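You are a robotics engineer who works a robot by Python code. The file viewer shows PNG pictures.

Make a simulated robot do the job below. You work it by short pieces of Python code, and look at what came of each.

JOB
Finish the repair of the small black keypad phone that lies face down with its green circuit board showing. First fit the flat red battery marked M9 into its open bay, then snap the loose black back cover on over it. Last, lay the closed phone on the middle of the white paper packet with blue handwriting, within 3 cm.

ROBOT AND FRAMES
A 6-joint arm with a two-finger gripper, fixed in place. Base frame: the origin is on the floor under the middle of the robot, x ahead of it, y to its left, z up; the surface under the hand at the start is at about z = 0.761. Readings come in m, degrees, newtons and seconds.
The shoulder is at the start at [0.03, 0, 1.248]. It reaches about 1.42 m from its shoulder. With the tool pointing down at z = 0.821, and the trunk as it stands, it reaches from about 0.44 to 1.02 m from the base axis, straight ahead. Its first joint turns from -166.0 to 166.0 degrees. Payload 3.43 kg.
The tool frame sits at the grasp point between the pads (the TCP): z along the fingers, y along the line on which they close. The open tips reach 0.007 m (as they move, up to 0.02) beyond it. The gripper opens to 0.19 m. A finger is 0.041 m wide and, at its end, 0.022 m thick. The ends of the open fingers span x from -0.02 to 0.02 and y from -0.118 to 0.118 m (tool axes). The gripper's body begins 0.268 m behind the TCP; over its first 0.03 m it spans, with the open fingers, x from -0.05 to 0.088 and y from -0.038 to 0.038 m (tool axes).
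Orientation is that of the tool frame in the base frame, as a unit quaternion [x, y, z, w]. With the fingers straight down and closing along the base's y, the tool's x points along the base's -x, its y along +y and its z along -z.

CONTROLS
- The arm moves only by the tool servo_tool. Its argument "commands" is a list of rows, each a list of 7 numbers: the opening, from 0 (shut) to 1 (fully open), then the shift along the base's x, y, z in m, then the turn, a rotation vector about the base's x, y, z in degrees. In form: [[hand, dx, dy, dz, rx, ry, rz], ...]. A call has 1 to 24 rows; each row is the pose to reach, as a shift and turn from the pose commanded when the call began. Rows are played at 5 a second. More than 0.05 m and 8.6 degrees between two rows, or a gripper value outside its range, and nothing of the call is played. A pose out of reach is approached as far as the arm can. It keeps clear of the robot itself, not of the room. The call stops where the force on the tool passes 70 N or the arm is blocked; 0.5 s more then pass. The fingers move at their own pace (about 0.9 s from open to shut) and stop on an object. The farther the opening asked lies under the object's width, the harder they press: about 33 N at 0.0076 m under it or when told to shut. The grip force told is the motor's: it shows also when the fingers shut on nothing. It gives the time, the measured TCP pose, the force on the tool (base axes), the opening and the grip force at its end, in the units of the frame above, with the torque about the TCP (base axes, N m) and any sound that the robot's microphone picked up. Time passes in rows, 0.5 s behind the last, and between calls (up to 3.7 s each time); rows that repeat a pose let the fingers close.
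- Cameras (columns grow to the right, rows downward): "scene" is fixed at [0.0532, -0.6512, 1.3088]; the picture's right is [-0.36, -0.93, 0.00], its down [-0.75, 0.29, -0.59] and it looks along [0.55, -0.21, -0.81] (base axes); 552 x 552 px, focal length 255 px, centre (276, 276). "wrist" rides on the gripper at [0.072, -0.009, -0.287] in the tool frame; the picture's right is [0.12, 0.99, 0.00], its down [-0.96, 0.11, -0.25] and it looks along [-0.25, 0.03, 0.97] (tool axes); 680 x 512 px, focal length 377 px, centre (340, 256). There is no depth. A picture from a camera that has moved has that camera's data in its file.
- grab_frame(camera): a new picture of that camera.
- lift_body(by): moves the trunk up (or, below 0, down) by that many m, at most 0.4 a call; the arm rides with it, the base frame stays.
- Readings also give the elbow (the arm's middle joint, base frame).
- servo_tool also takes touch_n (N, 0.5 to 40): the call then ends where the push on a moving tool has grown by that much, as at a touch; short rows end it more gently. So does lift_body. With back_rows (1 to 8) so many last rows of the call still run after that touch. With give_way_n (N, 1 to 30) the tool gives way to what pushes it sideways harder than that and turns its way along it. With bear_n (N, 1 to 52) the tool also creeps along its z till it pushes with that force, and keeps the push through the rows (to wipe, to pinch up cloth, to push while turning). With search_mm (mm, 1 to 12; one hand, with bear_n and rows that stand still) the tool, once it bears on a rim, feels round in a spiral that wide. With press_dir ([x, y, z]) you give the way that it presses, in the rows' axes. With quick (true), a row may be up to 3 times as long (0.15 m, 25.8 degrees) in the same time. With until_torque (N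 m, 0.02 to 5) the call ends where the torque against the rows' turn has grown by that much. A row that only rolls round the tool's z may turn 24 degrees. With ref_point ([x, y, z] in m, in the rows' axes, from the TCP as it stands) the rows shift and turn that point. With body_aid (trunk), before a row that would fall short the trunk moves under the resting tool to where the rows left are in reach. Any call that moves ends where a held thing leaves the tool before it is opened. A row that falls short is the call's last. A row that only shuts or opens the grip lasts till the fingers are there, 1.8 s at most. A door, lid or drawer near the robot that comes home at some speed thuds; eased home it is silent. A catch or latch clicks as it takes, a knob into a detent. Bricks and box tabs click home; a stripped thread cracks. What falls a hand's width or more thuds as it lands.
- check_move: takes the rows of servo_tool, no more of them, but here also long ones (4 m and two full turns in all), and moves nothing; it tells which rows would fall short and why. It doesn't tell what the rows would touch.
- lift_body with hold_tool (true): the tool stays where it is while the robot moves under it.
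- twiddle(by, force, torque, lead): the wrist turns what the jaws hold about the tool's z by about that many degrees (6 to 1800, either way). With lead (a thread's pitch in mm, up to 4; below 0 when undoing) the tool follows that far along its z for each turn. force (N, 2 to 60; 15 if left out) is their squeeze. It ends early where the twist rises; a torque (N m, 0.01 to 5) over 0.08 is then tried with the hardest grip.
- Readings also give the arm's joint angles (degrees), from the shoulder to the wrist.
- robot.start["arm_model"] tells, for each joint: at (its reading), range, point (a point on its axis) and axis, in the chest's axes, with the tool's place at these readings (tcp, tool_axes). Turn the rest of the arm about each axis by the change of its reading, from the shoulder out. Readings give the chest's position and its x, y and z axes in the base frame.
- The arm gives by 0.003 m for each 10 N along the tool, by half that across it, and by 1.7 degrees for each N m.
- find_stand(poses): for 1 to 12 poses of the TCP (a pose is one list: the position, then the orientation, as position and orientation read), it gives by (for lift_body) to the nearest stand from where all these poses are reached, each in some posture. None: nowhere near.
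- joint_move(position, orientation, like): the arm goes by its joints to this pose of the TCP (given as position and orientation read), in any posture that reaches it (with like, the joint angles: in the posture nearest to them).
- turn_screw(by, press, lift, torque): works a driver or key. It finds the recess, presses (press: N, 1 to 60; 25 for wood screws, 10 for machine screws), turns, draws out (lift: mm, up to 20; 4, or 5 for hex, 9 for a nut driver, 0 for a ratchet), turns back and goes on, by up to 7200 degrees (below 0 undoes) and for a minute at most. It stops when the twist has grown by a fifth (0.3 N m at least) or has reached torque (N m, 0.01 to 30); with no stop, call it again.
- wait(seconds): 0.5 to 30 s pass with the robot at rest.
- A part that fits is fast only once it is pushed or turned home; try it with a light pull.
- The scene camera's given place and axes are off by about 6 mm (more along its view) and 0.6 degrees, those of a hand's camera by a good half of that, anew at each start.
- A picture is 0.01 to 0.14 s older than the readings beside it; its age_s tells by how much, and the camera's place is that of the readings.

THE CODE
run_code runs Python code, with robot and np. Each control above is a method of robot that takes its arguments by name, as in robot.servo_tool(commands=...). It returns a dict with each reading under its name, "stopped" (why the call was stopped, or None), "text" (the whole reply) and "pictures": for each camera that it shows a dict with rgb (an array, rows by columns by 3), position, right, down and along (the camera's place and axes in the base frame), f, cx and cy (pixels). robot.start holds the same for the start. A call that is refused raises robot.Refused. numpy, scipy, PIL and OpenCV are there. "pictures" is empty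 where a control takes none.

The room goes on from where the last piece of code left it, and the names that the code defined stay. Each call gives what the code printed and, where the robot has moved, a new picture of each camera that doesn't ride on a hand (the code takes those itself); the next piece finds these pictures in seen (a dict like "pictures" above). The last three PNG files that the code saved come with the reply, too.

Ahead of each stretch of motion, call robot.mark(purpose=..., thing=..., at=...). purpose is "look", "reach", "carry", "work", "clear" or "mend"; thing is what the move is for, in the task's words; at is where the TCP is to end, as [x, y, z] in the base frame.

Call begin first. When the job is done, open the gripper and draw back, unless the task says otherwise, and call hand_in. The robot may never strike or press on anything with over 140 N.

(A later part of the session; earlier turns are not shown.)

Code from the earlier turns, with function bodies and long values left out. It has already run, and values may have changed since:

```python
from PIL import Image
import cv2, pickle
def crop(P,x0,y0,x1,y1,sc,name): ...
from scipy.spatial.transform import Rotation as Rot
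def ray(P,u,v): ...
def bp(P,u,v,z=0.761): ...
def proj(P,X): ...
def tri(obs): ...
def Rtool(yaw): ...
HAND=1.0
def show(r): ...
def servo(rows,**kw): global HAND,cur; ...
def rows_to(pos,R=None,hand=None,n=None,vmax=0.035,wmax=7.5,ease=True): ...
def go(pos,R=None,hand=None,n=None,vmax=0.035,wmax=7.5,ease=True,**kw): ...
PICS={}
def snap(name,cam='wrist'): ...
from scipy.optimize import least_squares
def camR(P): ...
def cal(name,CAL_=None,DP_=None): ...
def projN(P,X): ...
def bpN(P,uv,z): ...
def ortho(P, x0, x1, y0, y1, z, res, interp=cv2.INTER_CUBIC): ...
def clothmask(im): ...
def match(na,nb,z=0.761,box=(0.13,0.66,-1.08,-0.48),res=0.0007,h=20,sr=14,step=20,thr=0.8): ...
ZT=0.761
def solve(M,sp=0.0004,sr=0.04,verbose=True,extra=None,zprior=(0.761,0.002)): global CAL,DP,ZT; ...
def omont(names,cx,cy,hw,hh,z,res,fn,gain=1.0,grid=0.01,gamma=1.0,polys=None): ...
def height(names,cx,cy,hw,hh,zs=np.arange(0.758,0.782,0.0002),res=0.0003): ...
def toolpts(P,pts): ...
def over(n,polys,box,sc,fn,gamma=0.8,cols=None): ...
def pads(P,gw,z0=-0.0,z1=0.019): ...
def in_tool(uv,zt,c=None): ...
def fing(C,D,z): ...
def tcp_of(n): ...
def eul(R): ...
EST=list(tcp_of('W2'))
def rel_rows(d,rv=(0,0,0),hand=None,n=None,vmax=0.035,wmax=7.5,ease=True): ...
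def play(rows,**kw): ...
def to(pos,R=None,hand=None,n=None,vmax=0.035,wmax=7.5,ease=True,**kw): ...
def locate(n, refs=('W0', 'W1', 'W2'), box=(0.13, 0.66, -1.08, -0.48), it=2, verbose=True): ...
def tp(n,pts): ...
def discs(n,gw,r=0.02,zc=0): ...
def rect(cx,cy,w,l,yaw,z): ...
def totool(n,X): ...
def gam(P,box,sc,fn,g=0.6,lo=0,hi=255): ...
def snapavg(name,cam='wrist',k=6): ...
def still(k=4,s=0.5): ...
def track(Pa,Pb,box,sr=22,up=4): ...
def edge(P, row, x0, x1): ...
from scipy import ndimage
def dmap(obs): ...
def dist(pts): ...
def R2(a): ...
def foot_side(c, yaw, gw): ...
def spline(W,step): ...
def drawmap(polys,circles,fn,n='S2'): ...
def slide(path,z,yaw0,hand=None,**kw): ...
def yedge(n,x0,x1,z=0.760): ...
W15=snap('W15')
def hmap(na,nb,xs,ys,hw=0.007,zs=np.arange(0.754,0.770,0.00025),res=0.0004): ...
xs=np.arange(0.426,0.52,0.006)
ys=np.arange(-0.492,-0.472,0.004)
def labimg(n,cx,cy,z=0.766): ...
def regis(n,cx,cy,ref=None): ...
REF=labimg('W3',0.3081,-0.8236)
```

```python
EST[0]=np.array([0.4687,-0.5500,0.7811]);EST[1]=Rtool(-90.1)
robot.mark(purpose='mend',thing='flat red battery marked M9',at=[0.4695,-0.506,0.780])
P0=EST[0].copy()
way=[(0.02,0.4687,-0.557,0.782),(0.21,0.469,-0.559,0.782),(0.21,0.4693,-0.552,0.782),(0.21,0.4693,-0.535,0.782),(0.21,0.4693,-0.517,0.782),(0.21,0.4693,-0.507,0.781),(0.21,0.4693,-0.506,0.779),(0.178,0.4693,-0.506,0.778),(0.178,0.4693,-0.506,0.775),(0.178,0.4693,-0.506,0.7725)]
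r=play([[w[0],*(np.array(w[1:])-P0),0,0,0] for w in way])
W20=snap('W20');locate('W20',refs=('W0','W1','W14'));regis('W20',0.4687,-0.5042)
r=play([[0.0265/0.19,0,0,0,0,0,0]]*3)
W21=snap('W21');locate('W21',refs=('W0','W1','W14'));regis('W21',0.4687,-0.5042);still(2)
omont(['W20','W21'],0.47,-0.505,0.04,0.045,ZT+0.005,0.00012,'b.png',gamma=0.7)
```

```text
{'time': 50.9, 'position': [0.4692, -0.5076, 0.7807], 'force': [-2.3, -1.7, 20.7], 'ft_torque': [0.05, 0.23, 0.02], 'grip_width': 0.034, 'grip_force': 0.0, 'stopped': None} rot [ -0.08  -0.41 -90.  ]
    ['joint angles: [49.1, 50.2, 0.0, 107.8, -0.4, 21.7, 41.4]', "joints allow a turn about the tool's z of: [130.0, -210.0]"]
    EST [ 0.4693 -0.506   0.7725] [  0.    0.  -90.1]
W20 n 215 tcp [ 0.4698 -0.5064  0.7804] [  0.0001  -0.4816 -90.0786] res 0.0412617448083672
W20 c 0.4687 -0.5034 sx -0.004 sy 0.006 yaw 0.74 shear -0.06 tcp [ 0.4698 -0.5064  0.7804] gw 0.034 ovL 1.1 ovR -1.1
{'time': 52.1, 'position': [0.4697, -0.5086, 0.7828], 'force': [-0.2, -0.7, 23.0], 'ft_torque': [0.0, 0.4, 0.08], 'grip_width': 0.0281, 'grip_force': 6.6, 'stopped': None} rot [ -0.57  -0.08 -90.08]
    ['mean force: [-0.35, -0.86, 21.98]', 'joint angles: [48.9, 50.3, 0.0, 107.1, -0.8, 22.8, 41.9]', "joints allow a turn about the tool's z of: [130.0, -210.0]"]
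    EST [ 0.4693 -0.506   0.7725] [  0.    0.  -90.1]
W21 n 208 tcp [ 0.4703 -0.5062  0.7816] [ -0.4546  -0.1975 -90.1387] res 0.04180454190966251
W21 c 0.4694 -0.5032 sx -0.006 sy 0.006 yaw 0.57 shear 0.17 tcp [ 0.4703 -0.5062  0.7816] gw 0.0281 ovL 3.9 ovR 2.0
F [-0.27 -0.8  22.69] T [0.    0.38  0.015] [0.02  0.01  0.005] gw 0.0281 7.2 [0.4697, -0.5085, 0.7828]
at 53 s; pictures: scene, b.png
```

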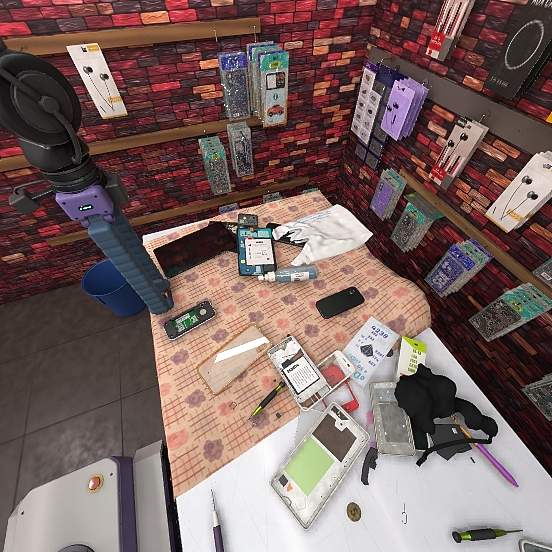

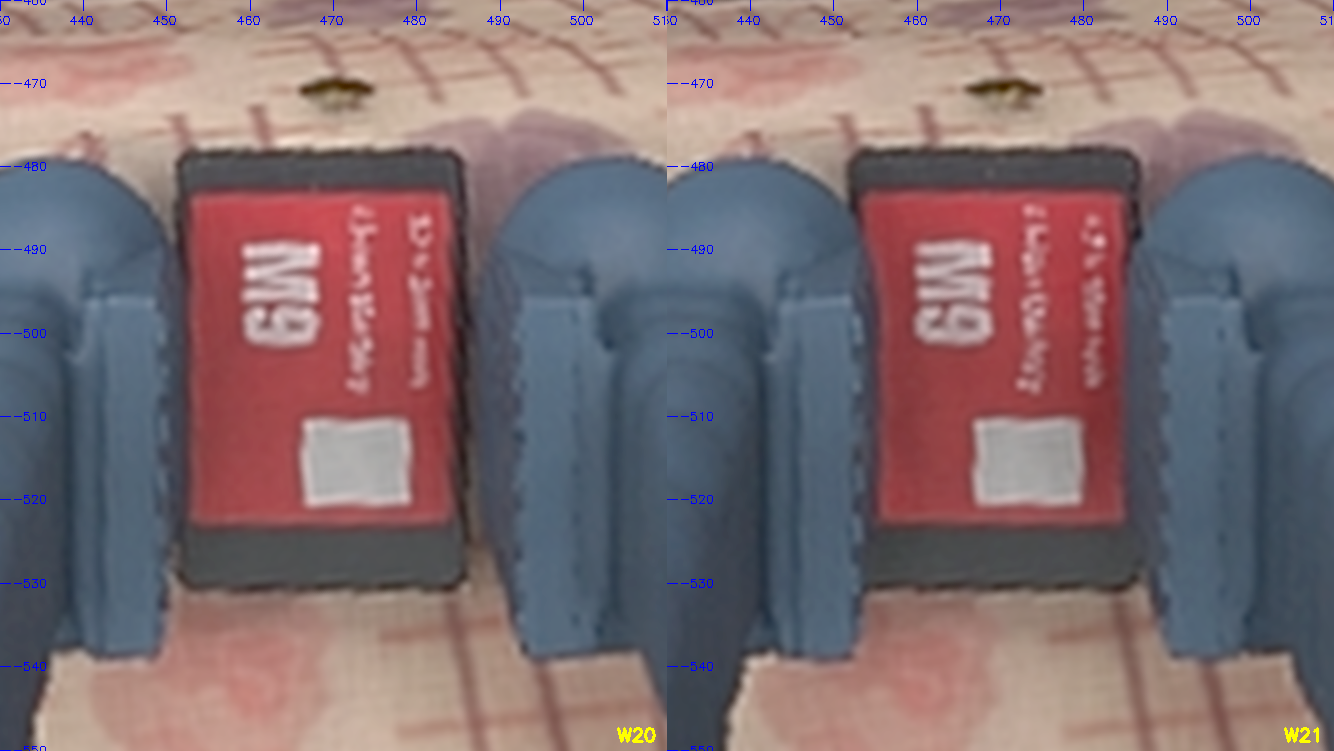

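```python
r=play(rel_rows([0,0,0.0082],n=4,ease=False))
W22=snap('W22');locate('W22',refs=('W0','W1','W14'));regis('W22',0.4687,-0.5042)
r=play(rel_rows([0,0,0.005],n=5,ease=False))
W23=snap('W23');S23=snapavg('S23','scene',3);locate('W23',refs=('W0','W1','W14'));regis('W23',0.4687,-0.5042)
omont(['W21','W22','W23'],0.47,-0.505,0.035,0.045,ZT+0.005,0.00012,'b.png',gamma=0.7)
```

```text
{'time': 54.2, 'position': [0.4691, -0.5072, 0.783], 'force': [1.3, -0.5, 5.2], 'ft_torque': [-0.01, 0.05, -0.01], 'grip_width': 0.027, 'grip_force': 4.1, 'stopped': None} rot [  0.16   0.   -90.  ]
    ['joint angles: [49.2, 49.9, 0.0, 107.7, 0.3, 22.2, 40.5]', "joints allow a turn about the tool's z of: [130.0, -210.0]"]
    EST [ 0.4693 -0.506   0.7807] [  0.    0.  -90.1]
W22 n 208 tcp [ 0.4699 -0.506   0.7831] [ -0.0143  -0.1545 -90.0713] res 0.042169181191822856
W22 c 0.4687 -0.5033 sx -0.006 sy 0.011 yaw 0.93 shear 0.85 tcp [ 0.4699 -0.506   0.7831] gw 0.027 ovL 4.7 ovR 2.3
{'time': 55.4, 'position': [0.4694, -0.5076, 0.786], 'force': [0.6, 0.0, 1.7], 'ft_torque': [-0.01, -0.01, 0.02], 'grip_width': 0.0267, 'grip_force': 0.2, 'stopped': 'stopped in row 4: the held thing left the tool; the commanded pose is now the measured one'} rot [ -0.24   0.08 -90.  ]
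    ['joint angles: [49.1, 49.8, 0.0, 107.5, -0.1, 22.8, 41.1]', "joints allow a turn about the tool's z of: [130.0, -210.0]", 'stopped in row 4: the held thing left the tool; the commanded pose is now the measured one']
    EST [ 0.4694 -0.5076  0.786 ] [ -0.2431   0.081  -90.0002]
W23 n 214 tcp [ 0.4697 -0.5055  0.7848] [ -0.2446  -0.0266 -90.07  ] res 0.03945297843644311
W23 c 0.4666 -0.5033 sx -0.031 sy 0.004 yaw 0.63 shear 0.52 tcp [ 0.4697 -0.5055  0.7848] gw 0.0267 ovL 6.8 ovR 0.5
at 55 s; pictures: scene, b.png
```

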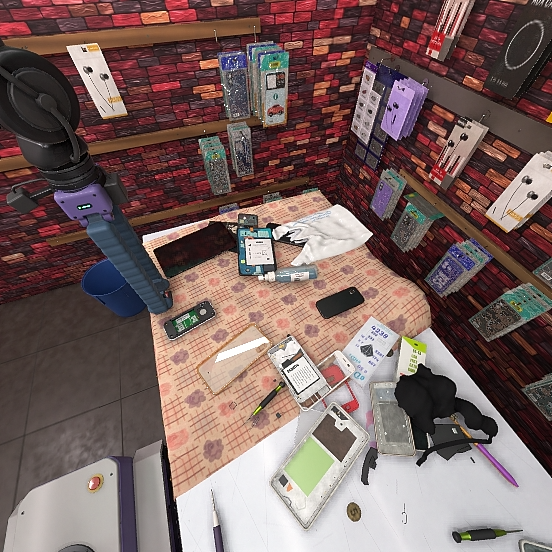

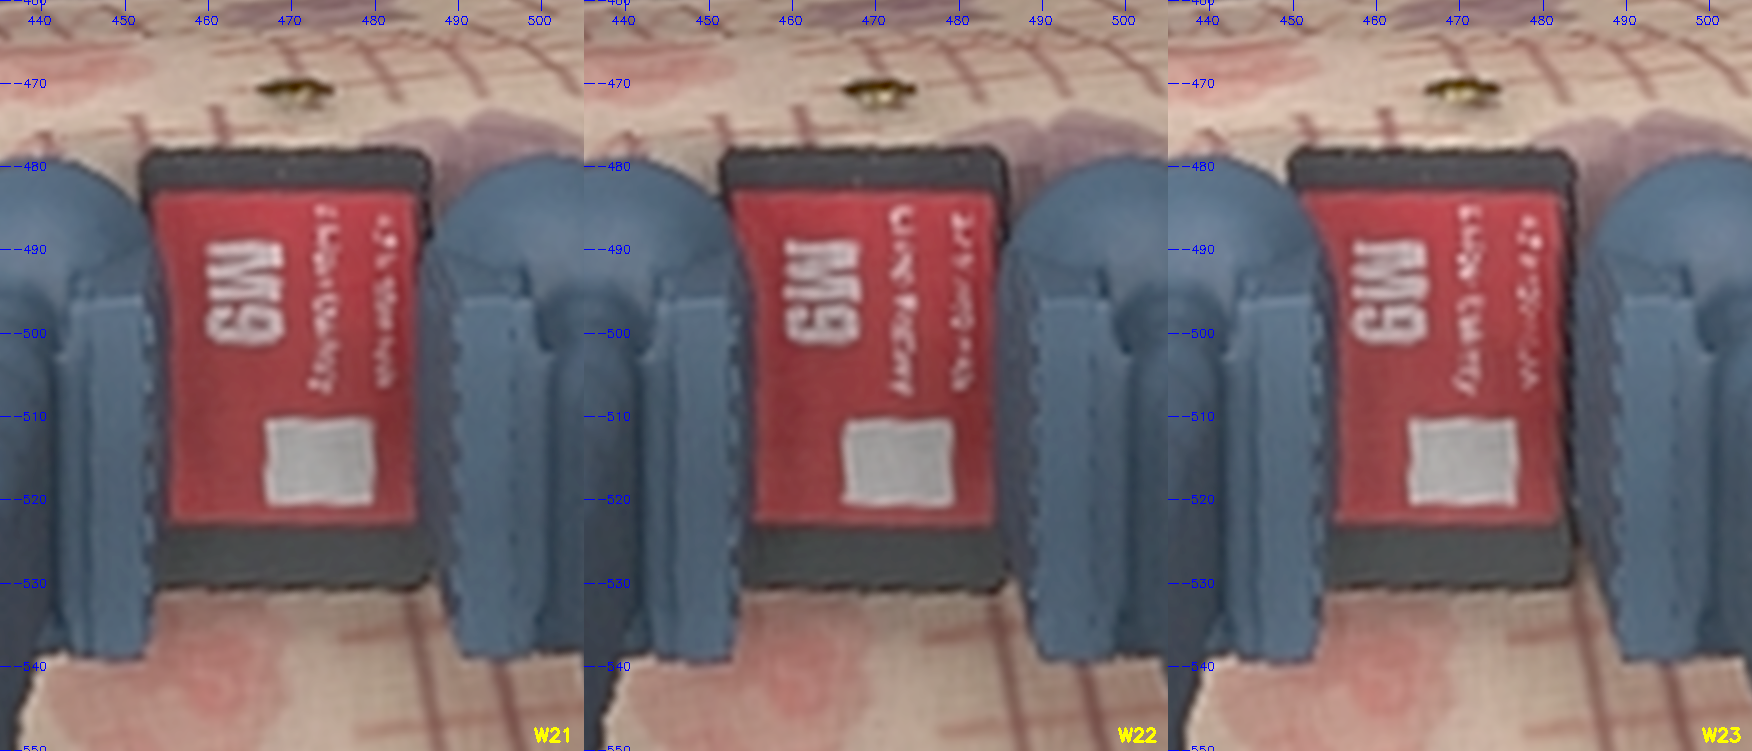

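```python
EST[0]=np.array([0.4697,-0.5055,0.7848]);EST[1]=Rtool(-90.07)
robot.mark(purpose='mend',thing='flat red battery marked M9',at=[0.470,-0.518,0.780])
P0=EST[0].copy(); d=np.array([0.4675,-0.508,0.7792])-P0
h1,h2=0.0338/0.19,0.0300/0.19
r=play([[h1,*(d*0.3),0,0,0],[h1,*(d*0.7),0,0,0],[h1,*d,0,0,0],[h1,*d,0,0,0],[h2,*d,0,0,0],[h2,*d,0,0,0]])
W24=snap('W24');locate('W24',refs=('W0','W1','W14'));regis('W24',0.4668,-0.5042)
path=[]
for t in np.linspace(0,1,9)[1:]:
    s=0.5*t+0.5*(3*t*t-2*t**3); psi=45*s
    c=np.array([0.4668,-0.5040-0.011*min(1,1.8*t)])
    path.append([*(c+R2(psi)@np.array([0.0007,-0.004])),psi])
r=slide(np.array(path),0.7792,-90.07)
W25=snap('W25');locate('W25',refs=('W0','W1','W14'))
omont(['W25'],0.467,-0.51,0.06,0.05,ZT+0.005,0.0001,'b.png',gamma=0.7)
```

```text
{'time': 56.6, 'position': [0.4673, -0.5095, 0.7807], 'force': [-1.4, 0.0, 6.6], 'ft_torque': [0.05, -0.06, -0.09], 'grip_width': 0.0301, 'grip_force': 0.1, 'stopped': None} rot [ -0.16  -0.   -90.16]
    ['mean force: [-1.69, 0.85, 6.72]', 'joint angles: [49.3, 50.2, 0.0, 107.6, -0.3, 22.1, 41.1]', "joints allow a turn about the tool's z of: [130.0, -210.0]"]
    EST [ 0.4675 -0.508   0.7792] [  0.     0.   -90.07]
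W24 n 212 tcp [ 0.467  -0.5079  0.7805] [ -0.1953  -0.2302 -90.2121] res 0.04186334082541098
W24 c 0.4667 -0.5043 sx -0.045 sy 0.254 yaw -7.75 shear 1.23 tcp [ 0.467  -0.5079  0.7805] gw 0.0301 ovL 2.2 ovR 1.7
{'time': 58.8, 'position': [0.471, -0.5198, 0.7803], 'force': [2.4, -1.3, 5.7], 'ft_torque': [-0.06, -0.1, -0.03], 'grip_width': 0.0302, 'grip_force': 0.6, 'stopped': None} rot [ -0.15   0.06 -44.92]
    ['joint angles: [49.6, 50.7, 0.0, 105.9, -0.4, 23.5, -4.4]', "joints allow a turn about the tool's z of: [170.0, -160.0]"]
    EST [ 0.4701 -0.5173  0.7792] [  0.     0.   -45.07]
W25 n 171 tcp [ 0.4713 -0.5179  0.7808] [ -0.2715   0.2235 -44.9222] res 0.040653828266415976
at 59 s; pictures: scene, b.png
```

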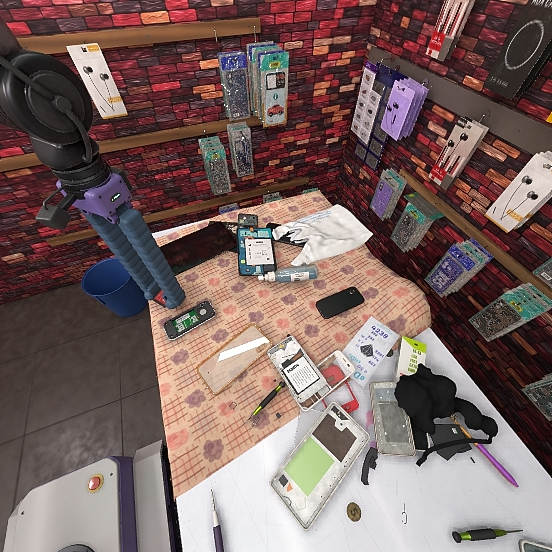

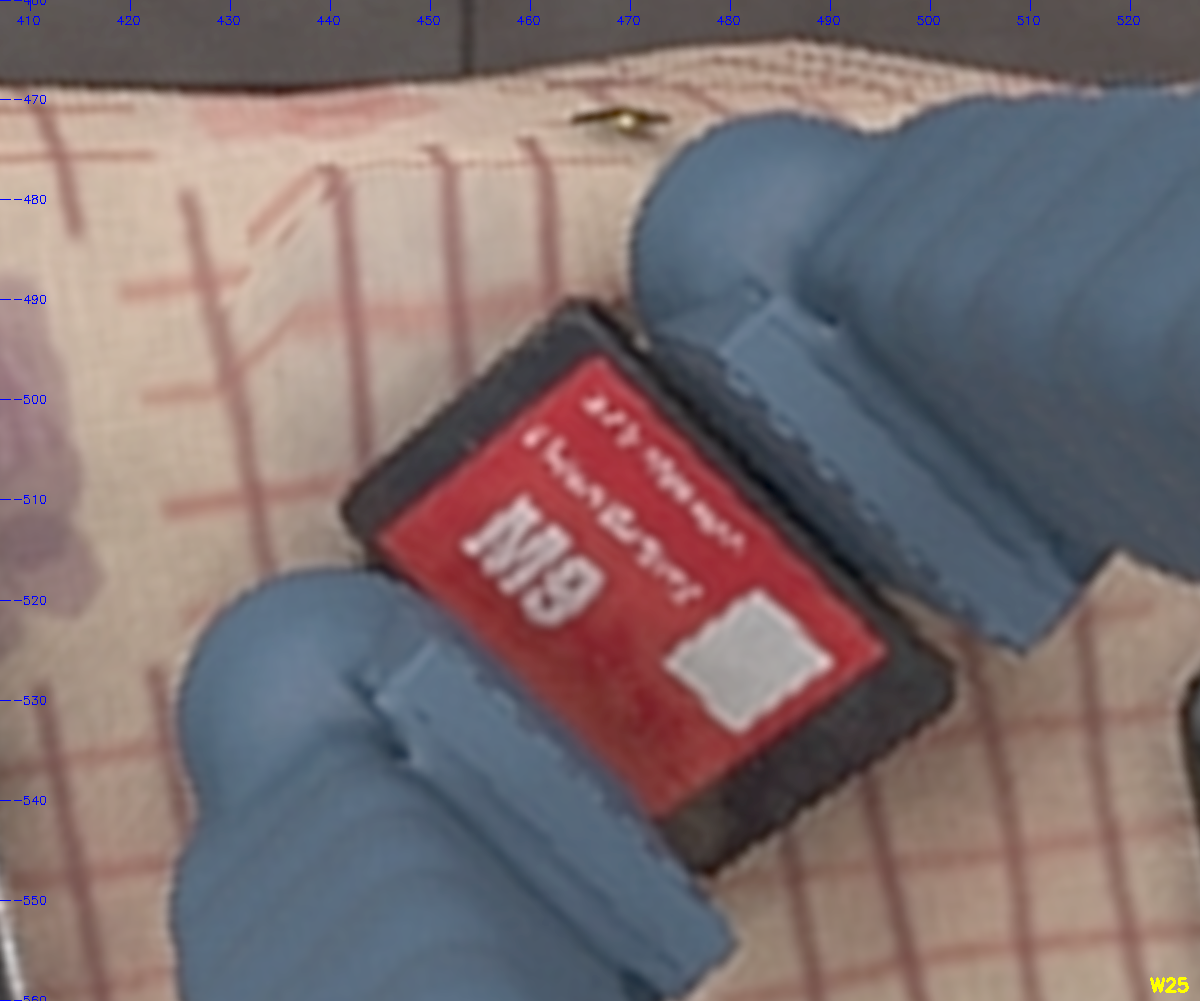

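```python
def rawm(names,fn,box=(280,205,400,310),sc=7):
    ims=[]
    for n in names:
        x0,y0,x1,y1=box; P=PICS[n]; im=np.array(Image.fromarray(P['rgb'][y0:y1,x0:x1]).resize(((x1-x0)*sc,(y1-y0)*sc),Image.BICUBIC)).astype(float)
        ims.append((255*np.clip((im-5)/200,0,1)**0.7).astype(np.uint8))
    Image.fromarray(np.hstack(ims)).save(fn)
rawm(['W24','W25'],'a.png')
# battery pose from its label, by full perspective against the flat reference view
UU,VV=np.meshgrid(np.arange(-0.0115,0.0116,0.0004),np.arange(-0.0235,0.0236,0.0004))
def chans(P):
    im=cv2.GaussianBlur(P['rgb'].astype(np.float32),(0,0),0.8); return [im[...,0]-im[...,1],im[...,1]]
def samp(P,ch,c,R):
    X=c+R.apply(np.stack([UU.ravel(),VV.ravel(),0*UU.ravel()],1)); uv=projN(P,X)-0.5
    return [ndimage.map_coordinates(k,[uv[:,1],uv[:,0]],order=1,mode='nearest') for k in ch]
BREF=samp(cal('W3'),chans(PICS['W3']),np.array([0.3083,-0.8243,0.766]),Rot.from_euler('z',-0.2,degrees=True))
def bpose(names,c0,yaw0,free=(0,1,5),z0=0.766,r0=0,p0=0):
    if isinstance(names,str): names=[names]
    cams=[(cal(n),chans(PICS[n])) for n in names]
    u,v=UU.ravel()/0.0115,VV.ravel()/0.0235
    basis=np.stack([np.ones_like(u),u,v,v*v,v**3],1); Ds=[np.hstack([basis,basis*a[:,None]]) for a in BREF]; Qs=[np.linalg.qr(D)[0] for D in Ds]
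    base=np.array([c0[0]*1e3,c0[1]*1e3,z0*1e3,p0,r0,yaw0],float)
    def un(p):
        q=base.copy(); q[list(free)]+=p; return q
    def f(p):
        q=un(p); R=Rot.from_euler('z',q[5],degrees=True)*Rot.from_euler('xy',q[3:5],degrees=True); r=[]
        for P,ch in cams:
            for s,Q in zip(samp(P,ch,q[:3]/1e3,R),Qs):
                e=s-Q@(Q.T@s); r.append(e/np.std(s))
        return np.concatenate(r)
    best=None
    for dx in (-2,0,2):
        for dy in (-2,0,2):
            p=np.zeros(len(free)); p[0]=dx;p[1]=dy; c=np.sum(f(p)**2)
            if best is None or c<best[0]: best=(c,p)
    s=least_squares(lambda p:f(p),best[1]+1e-3,jac=lambda p:np.stack([(f(p+e*0.1)-f(p-e*0.1))/0.2 for e in np.eye(len(p))],1)); q=un(s.x)
    t,R=tcp_of(names[0]); rel=R.inv().apply(q[:3]/1e3-t)*1e3
    print(names,'c',q[:3].round(1),'pitch/roll/yaw',q[3:].round(1),'in tool',rel.round(1),'res %.3f'%np.sqrt(np.mean(s.fun**2)))
    return q
bpose('W24',(0.4668,-0.504),0);bpose('W25',(0.4718,-0.5187),44);bpose('W14',(0.4718,-0.5385),0);bpose('W9',(0.3074,-0.8252),0);bpose('W22',(0.469,-0.504),0,free=(0,1,4,5));bpose('W21',(0.469,-0.504),0,free=(0,1,4,5));bpose('W20',(0.469,-0.504),0,free=(0,1,4,5))
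```

```text
['W24'] c [ 464.7 -509.2  766. ] pitch/roll/yaw [ 0.  0. -3.] in tool [-1.3 -2.3 14.5] res 0.335
['W25'] c [ 470.5 -520.1  766. ] pitch/roll/yaw [ 0.   0.  42.3] in tool [-1.1 -2.1 14.8] res 0.313
['W14'] c [ 472.  -538.3  766. ] pitch/roll/yaw [0.  0.  0.4] in tool [-2.8 -0.3 15.3] res 0.122
['W9'] c [ 307.4 -825.4  766. ] pitch/roll/yaw [0.  0.  0.3] in tool [-1.5  0.1 14.2] res 0.147
['W22'] c [ 468.9 -504.   766. ] pitch/roll/yaw [ 0.  -5.9  0.6] in tool [ 2.1 -1.  17.1] res 0.170
['W21'] c [ 469.6 -503.9  766. ] pitch/roll/yaw [ 0.  -1.2  0.3] in tool [ 2.3 -0.6 15.6] res 0.145
['W20'] c [ 468.9 -504.   766. ] pitch/roll/yaw [ 0.  -0.4  0.5] in tool [ 2.5 -0.9 14.4] res 0.122
at 59 s; pictures: a.png
```

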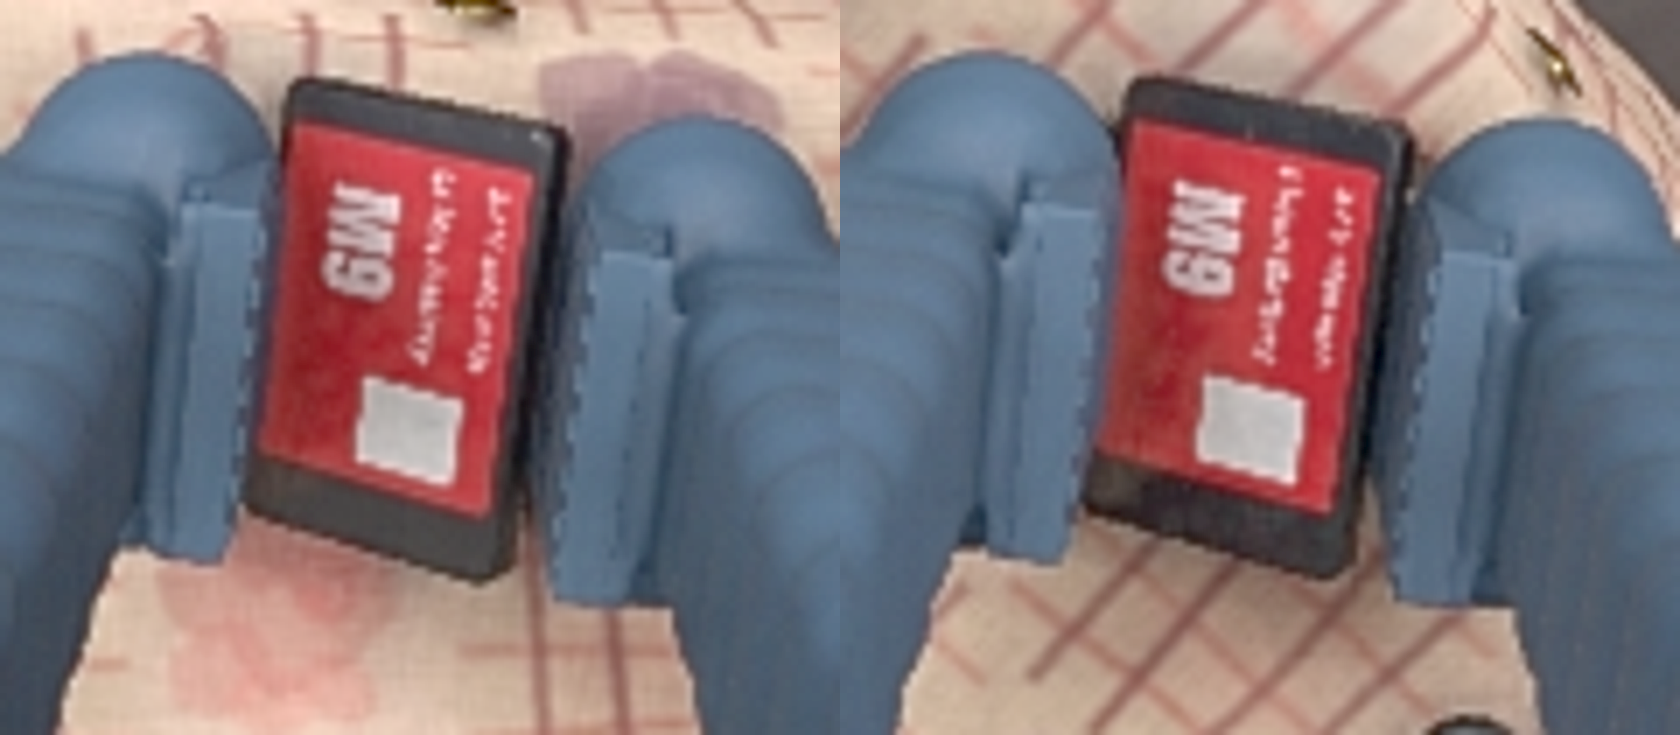

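```python
S25=snapavg('S25','scene',3)
for r0 in (-15,-25):
    bpose('W25',(0.4705,-0.5195),45,free=(0,1,4,5),r0=r0,z0=0.766+0.017*np.sin(np.radians(-r0)))
q=bpose('W25',(0.4705,-0.5195),45,free=(0,1,2,3,4,5),r0=-22,z0=0.772)
q=bpose('W24',(0.465,-0.508),0,free=(0,1,2,3,4,5),r0=-22,z0=0.772)
gam(S25,(135,275,200,325),18,'a.png',0.7,10,230)
still(2)
```

```text
['W25'] c [ 469.8 -519.2  770.4] pitch/roll/yaw [  0.  -26.2  44.5] in tool [ 0.1 -2.  10.4] res 0.171
['W25'] c [ 469.3 -518.8  773.2] pitch/roll/yaw [  0.  -27.   44.7] in tool [ 0.8 -2.1  7.7] res 0.155
['W25'] c [ 468.8 -518.4  775.8] pitch/roll/yaw [ -0.2 -27.9  44.9] in tool [ 1.4 -2.1  5.1] res 0.149
['W24'] c [ 464.7 -506.8  775.3] pitch/roll/yaw [ -1.  -30.4   0.5] in tool [ 1.1 -2.3  5.2] res 0.149
F [ 1.285 -0.585  5.15 ] T [ 0.    -0.07  -0.055] [0.01  0.02  0.005] gw 0.0302 1.1 [0.4706, -0.5197, 0.7803]
at 60 s; pictures: scene, a.png
```

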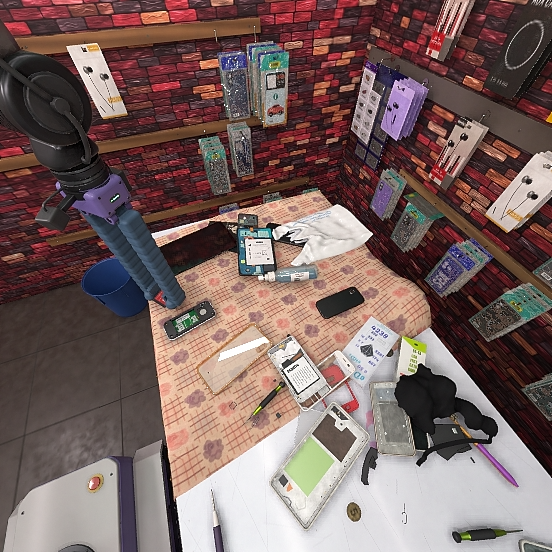

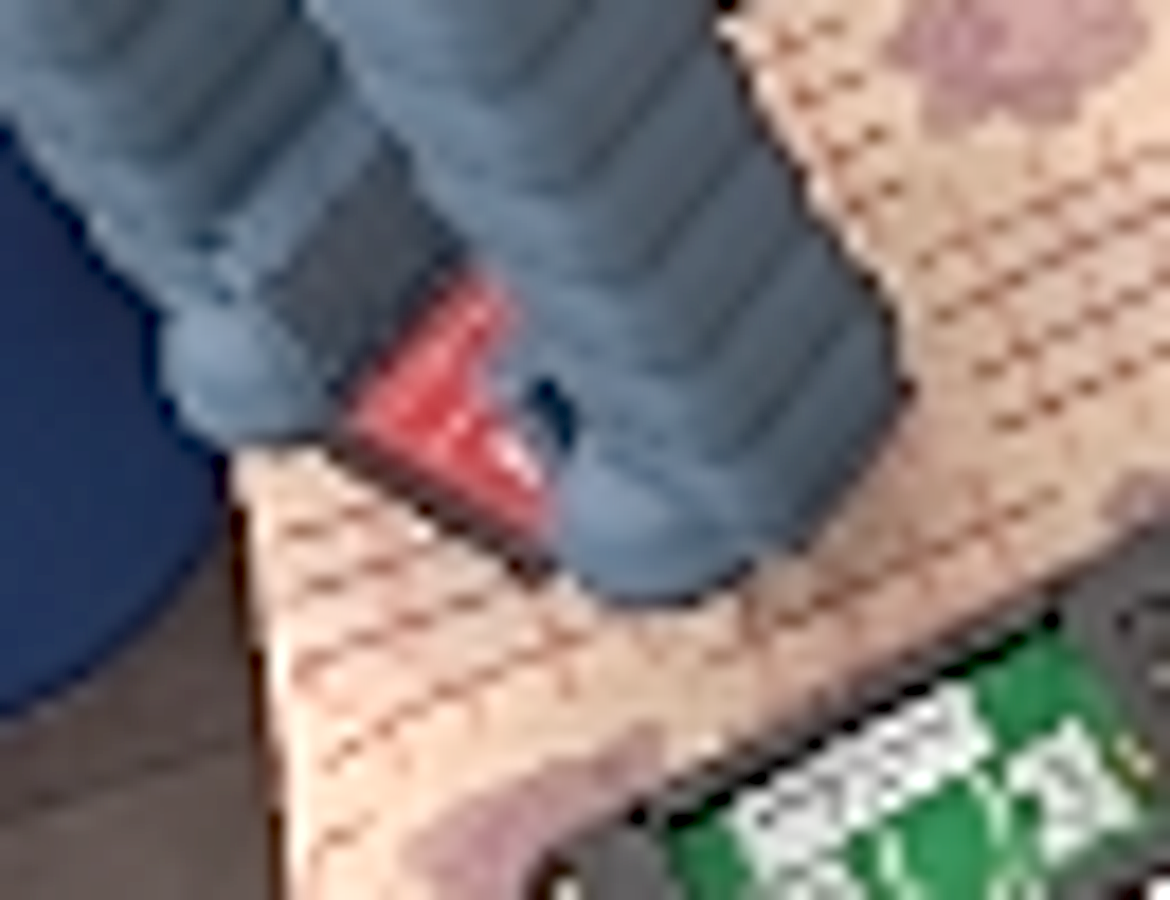

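```python
robot.mark(purpose='mend',thing='flat red battery marked M9',at=[0.4655,-0.4865,0.780])
def Rh(psi,roll=0,pitch=0):  # psi: yaw of the held thing; roll>0 lifts the right finger; pitch>0 lifts the front
    return Rot.from_euler('z',psi,degrees=True)*Rot.from_euler('y',-roll,degrees=True)*Rot.from_euler('x',pitch,degrees=True)*Rtool(-90)
def poses_rows(ps):
    return [[h,*(np.array(p)-EST[0]),*(R*EST[1].inv()).as_rotvec(degrees=True)] for h,p,R in ps]
psis=[49,56,63.5,71,78.5,85,89,90,90,90,90,90]
rolls=[1,2.5,3.7,4.3,4.3,4.3,4.3,4.3,4.3,4.3,2.5,0.5]
ys=[-0.5175,-0.5175,-0.517,-0.5155,-0.513,-0.5095,-0.505,-0.500,-0.495,-0.491,-0.488,-0.4865]
xs_=np.linspace(0.4699,0.4655,12)
ps=[]
for psi,ro,x,y in zip(psis,rolls,xs_,ys):
    piv=np.array([0,-0.026,0.019])
    p=np.array([x,y,0.7796])+Rh(psi).apply(piv)-Rh(psi,ro).apply(piv)
    ps.append((HAND,p,Rh(psi,ro)))
print(np.round([np.r_[p,Rh(90,4.3).apply([0,0.026,0.019])[2]] for _,p,_ in ps[7:9]],4))
r=play(poses_rows(ps))
W26=snap('W26');S26=snapavg('S26','scene',3);locate('W26',refs=('W0','W1','W14'))
q=bpose('W26',(0.464,-0.489),90,free=(0,1,4,5),r0=-28,z0=0.7735)
crop(W26,220,150,460,360,5,'a.png')
gam(S26,(130,275,195,325),14,'b.png',0.7,10,230)
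```

```text
[[ 0.4671 -0.5015  0.7815 -0.017 ]
 [ 0.4667 -0.4965  0.7815 -0.017 ]]
{'time': 62.5, 'position': [0.4655, -0.4899, 0.7812], 'force': [-1.3, -1.8, 4.9], 'ft_torque': [-0.12, 0.01, -0.03], 'grip_width': 0.0302, 'grip_force': 1.3, 'stopped': None} rot [ 0.23 -0.    0.11]
    ['joint angles: [48.5, 49.5, 0.0, 109.9, 0.5, 20.8, -49.0]', "joints allow a turn about the tool's z of: [220.0, -120.0]"]
    EST [ 0.4655 -0.4867  0.7798] [ 0.5  0.  -0. ]
W26 n 189 tcp [ 0.4656 -0.4878  0.781 ] [ 0.3377  0.0501 -0.114 ] res 0.03608472012724333
['W26'] c [ 465.1 -490.8  773.5] pitch/roll/yaw [  0.  -32.4  90.2] in tool [ 0.5 -3.   7.5] res 0.168
at 63 s; pictures: scene, a.png, b.png
```

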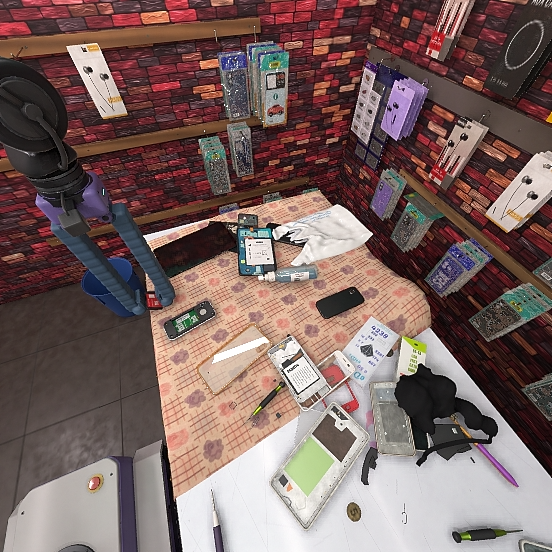

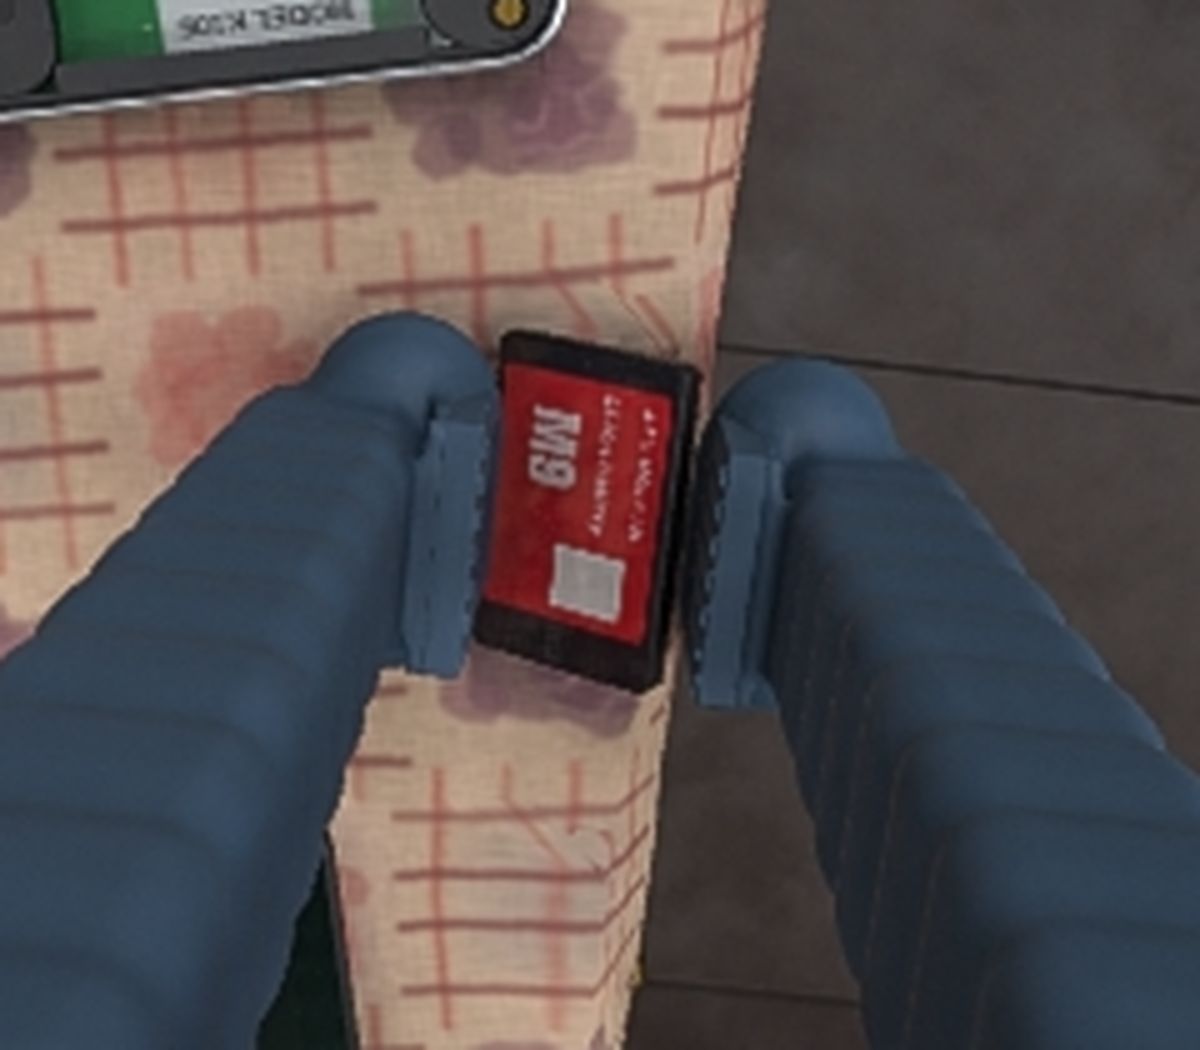

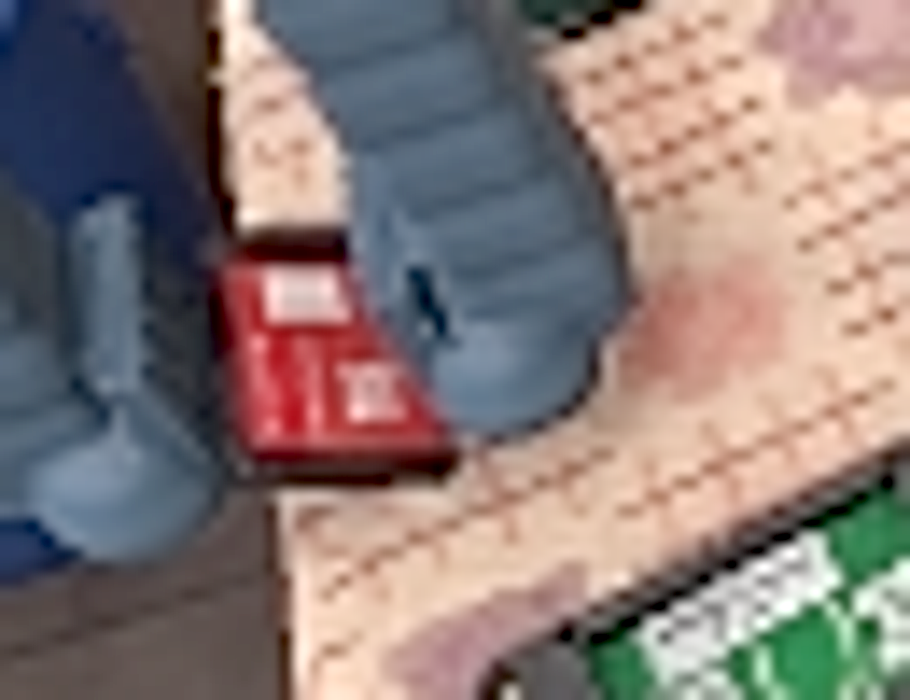

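```python
r=play([[0.0338/0.19,0,0.0016,0.0006,0,0,0],[0.0338/0.19,0,0.0016,0.0006,0,0,0],[0.0375/0.19,0,0.0032,0.0006,0,0,0],[0.0375/0.19,0,0.0032,0.0006,0,0,0]])
W27=snap('W27');S27=snapavg('S27','scene',3);locate('W27',refs=('W0','W1','W14'))
q=bpose('W27',(0.465,-0.486),90,free=(0,1,4,5),r0=-6,z0=0.7677)
q=bpose(['W27','S27'],(0.465,-0.486),90,free=(0,1,2,3,4,5),r0=-6,z0=0.7677)
crop(W27,220,150,460,360,5,'a.png')
gam(S27,(130,275,195,325),14,'b.png',0.7,10,230)
```

```text
{'time': 63.4, 'position': [0.4661, -0.4856, 0.7795], 'force': [0.4, -2.5, 2.2], 'ft_torque': [-0.12, -0.01, 0.05], 'grip_width': 0.0374, 'grip_force': 1.2, 'stopped': None} rot [ 0.34 -0.11  0.11]
    ['joint angles: [48.4, 49.3, 0.0, 110.4, 0.9, 20.4, -49.5]', "joints allow a turn about the tool's z of: [220.0, -120.0]"]
    EST [ 0.4655 -0.4835  0.7804] [ 0.5  0.  -0. ]
W27 n 187 tcp [ 0.4655 -0.4845  0.781 ] [ 0.2443 -0.137   0.1591] res 0.03199276575117791
['W27'] c [ 465.1 -486.3  767.7] pitch/roll/yaw [ 0.  -8.5 90.9] in tool [ 0.4 -1.9 13.3] res 0.239
['W27', 'S27'] c [ 465.  -486.1  768.1] pitch/roll/yaw [-1.3 -5.5 90.7] in tool [ 0.5 -1.7 12.9] res 0.286
at 63 s; pictures: scene, a.png, b.png
```

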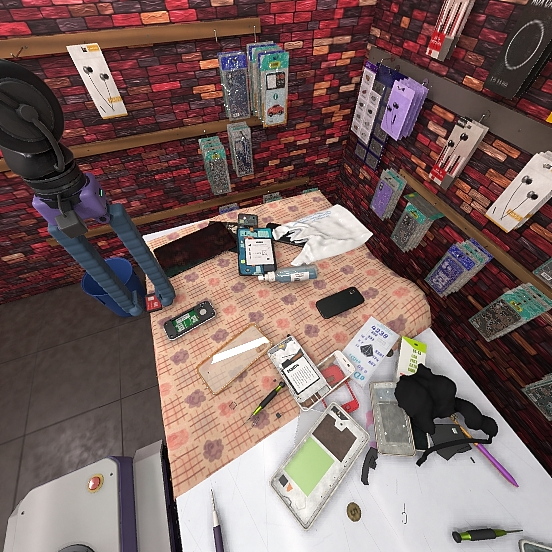

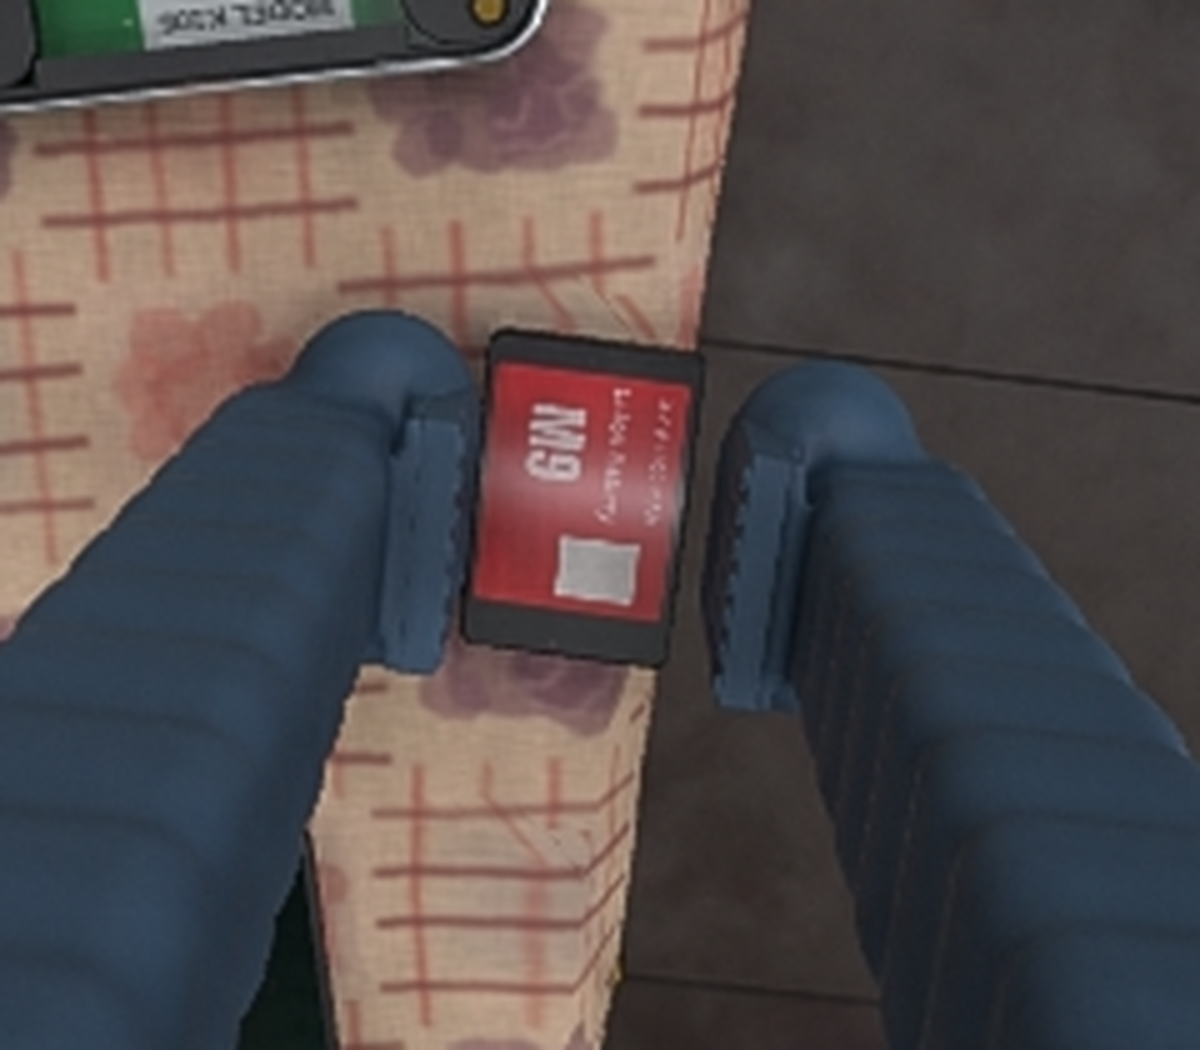

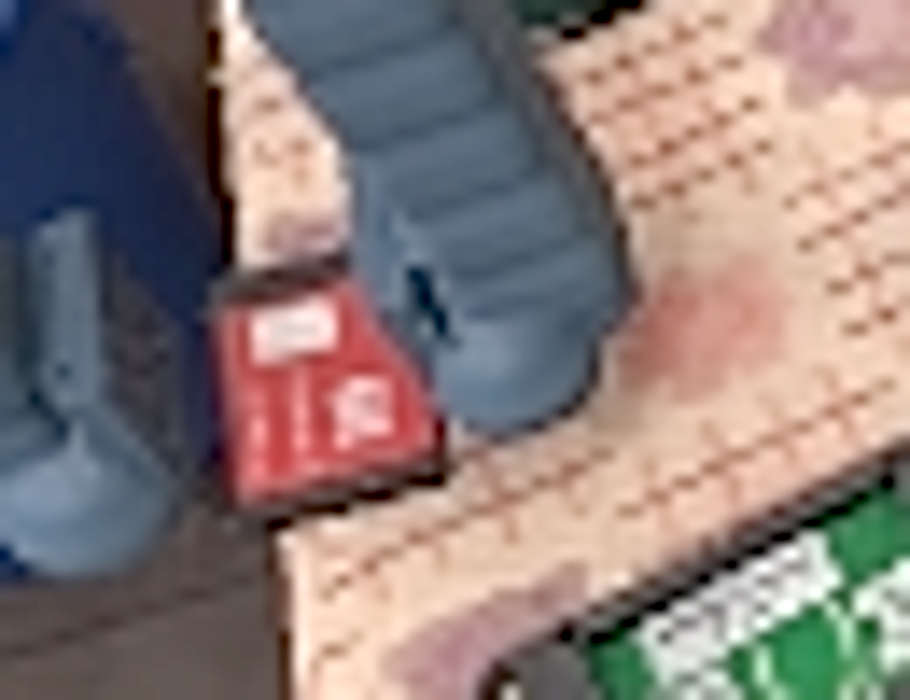

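```python
robot.mark(purpose='reach',thing='flat red battery marked M9',at=[0.4655,-0.502,0.7805])
EST[0]=np.array([0.4655,-0.4838,0.7804])
R1=Rh(0.7)
ps=[(0.21,[0.4655,-0.4845,0.787],Rh(90,0.2)),(0.22,[0.4655,-0.486,0.795],Rh(87))]
for t,psi in zip(np.linspace(0.1,1,11),np.linspace(79.5,0.7,11)):
    ps.append((0.22+(0.325-0.22)*t,[0.4655,-0.486-0.020*t,0.799-0.006*max(0,(t-0.6)/0.4)**2],Rh(psi)))
ps+=[(0.325,[0.4655,-0.506,0.787],R1),(0.325,[0.4655,-0.506,0.783],R1),(0.325,[0.4655,-0.506,0.7812],R1)]
r=play(poses_rows(ps))
W28=snap('W28');locate('W28',refs=('W0','W1','W14'))
q=bpose(['W28','W27','S27'],(0.465,-0.486),90,free=(0,1,2,3,4,5),r0=-6,z0=0.7677)
omont(['W28'],0.465,-0.50,0.07,0.045,ZT+0.007,0.0001,'b.png',gamma=0.7)
```

```text
{'time': 66.9, 'position': [0.4664, -0.5067, 0.781], 'force': [0.2, 0.0, 0.5], 'ft_torque': [0.0, 0.0, -0.01], 'grip_width': 0.0617, 'grip_force': 0.1, 'stopped': None} rot [ -0.24   0.41 -89.35]
    ['joint angles: [49.4, 50.1, 0.0, 107.7, 0.2, 22.4, 39.8]', "joints allow a turn about the tool's z of: [130.0, -210.0]"]
    EST [ 0.4655 -0.506   0.7812] [  0.    0.  -89.3]
W28 n 237 tcp [ 0.4659 -0.5054  0.7807] [ -0.2641   0.1658 -89.423 ] res 0.03844728593168103
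['W28', 'W27', 'S27'] c [ 464.8 -486.2  768.7] pitch/roll/yaw [-0.4 -6.8 90.9] in tool [19.2 -0.9 12.1] res 0.246
at 67 s; pictures: scene, b.png
```

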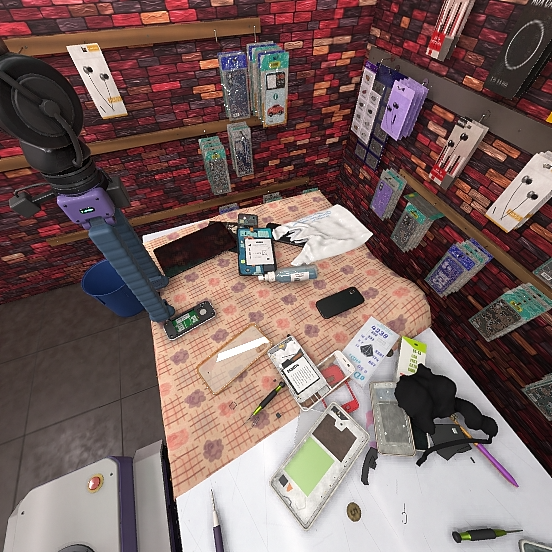

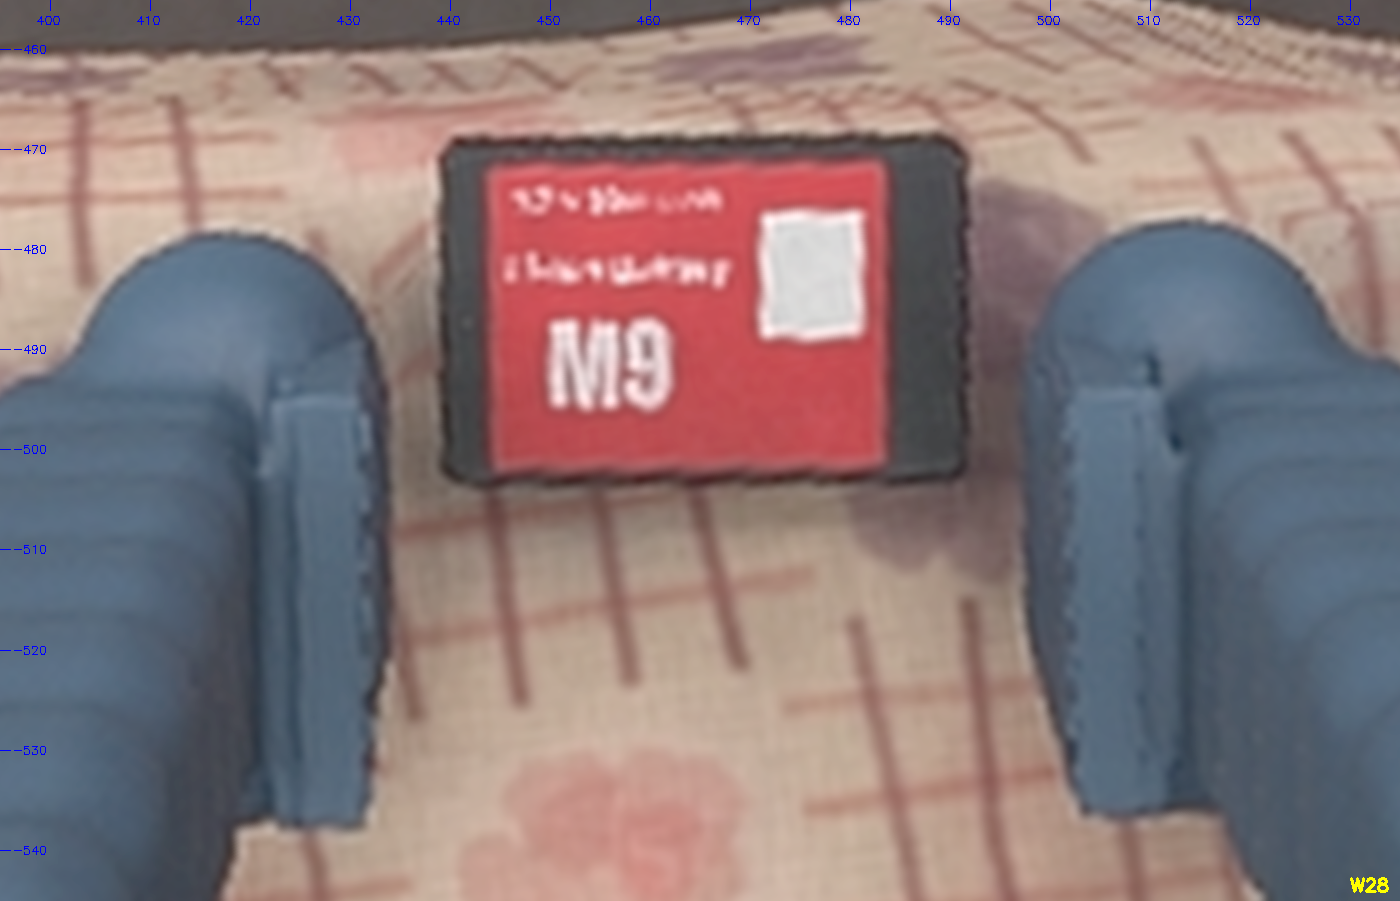

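```python
r=play(rel_rows([-0.0002,0.015,0],n=15,ease=False),touch_n=2.0)
W29=snap('W29');locate('W29',refs=('W0','W1','W14'));still(2)
omont(['W29'],0.465,-0.50,0.07,0.045,ZT+0.007,0.0001,'b.png',gamma=0.7)
```

```text
{'time': 70.2, 'position': [0.4647, -0.4963, 0.7803], 'force': [-0.5, 0.0, 1.4], 'ft_torque': [0.04, 0.1, 0.03], 'grip_width': 0.0619, 'grip_force': 0.2, 'stopped': "stopped in row 14: the force on the tool changed by as much as was asked; the commanded pose now lies on the row's line, as far along as the tool got"} rot [ -0.32   0.33 -89.35]
    ['joint angles: [48.8, 49.7, 0.0, 109.1, -0.1, 21.6, 40.6]', "joints allow a turn about the tool's z of: [130.0, -210.0]", "stopped in row 14: the force on the tool changed by as much as was asked; the commanded pose now lies on the row's line, as far along as the tool got"]
    EST [ 0.4647 -0.4963  0.7803] [ -0.3223   0.326  -89.3526]
W29 n 228 tcp [ 0.4649 -0.4939  0.7806] [ -0.3767   0.1594 -89.2942] res 0.03880421055974209
F [-1.28  -0.305  2.035] T [0.03  0.115 0.03 ] [0.01  0.015 0.   ] gw 0.0619 0.2 [0.4648, -0.4963, 0.7803]
at 71 s; pictures: scene, b.png
```

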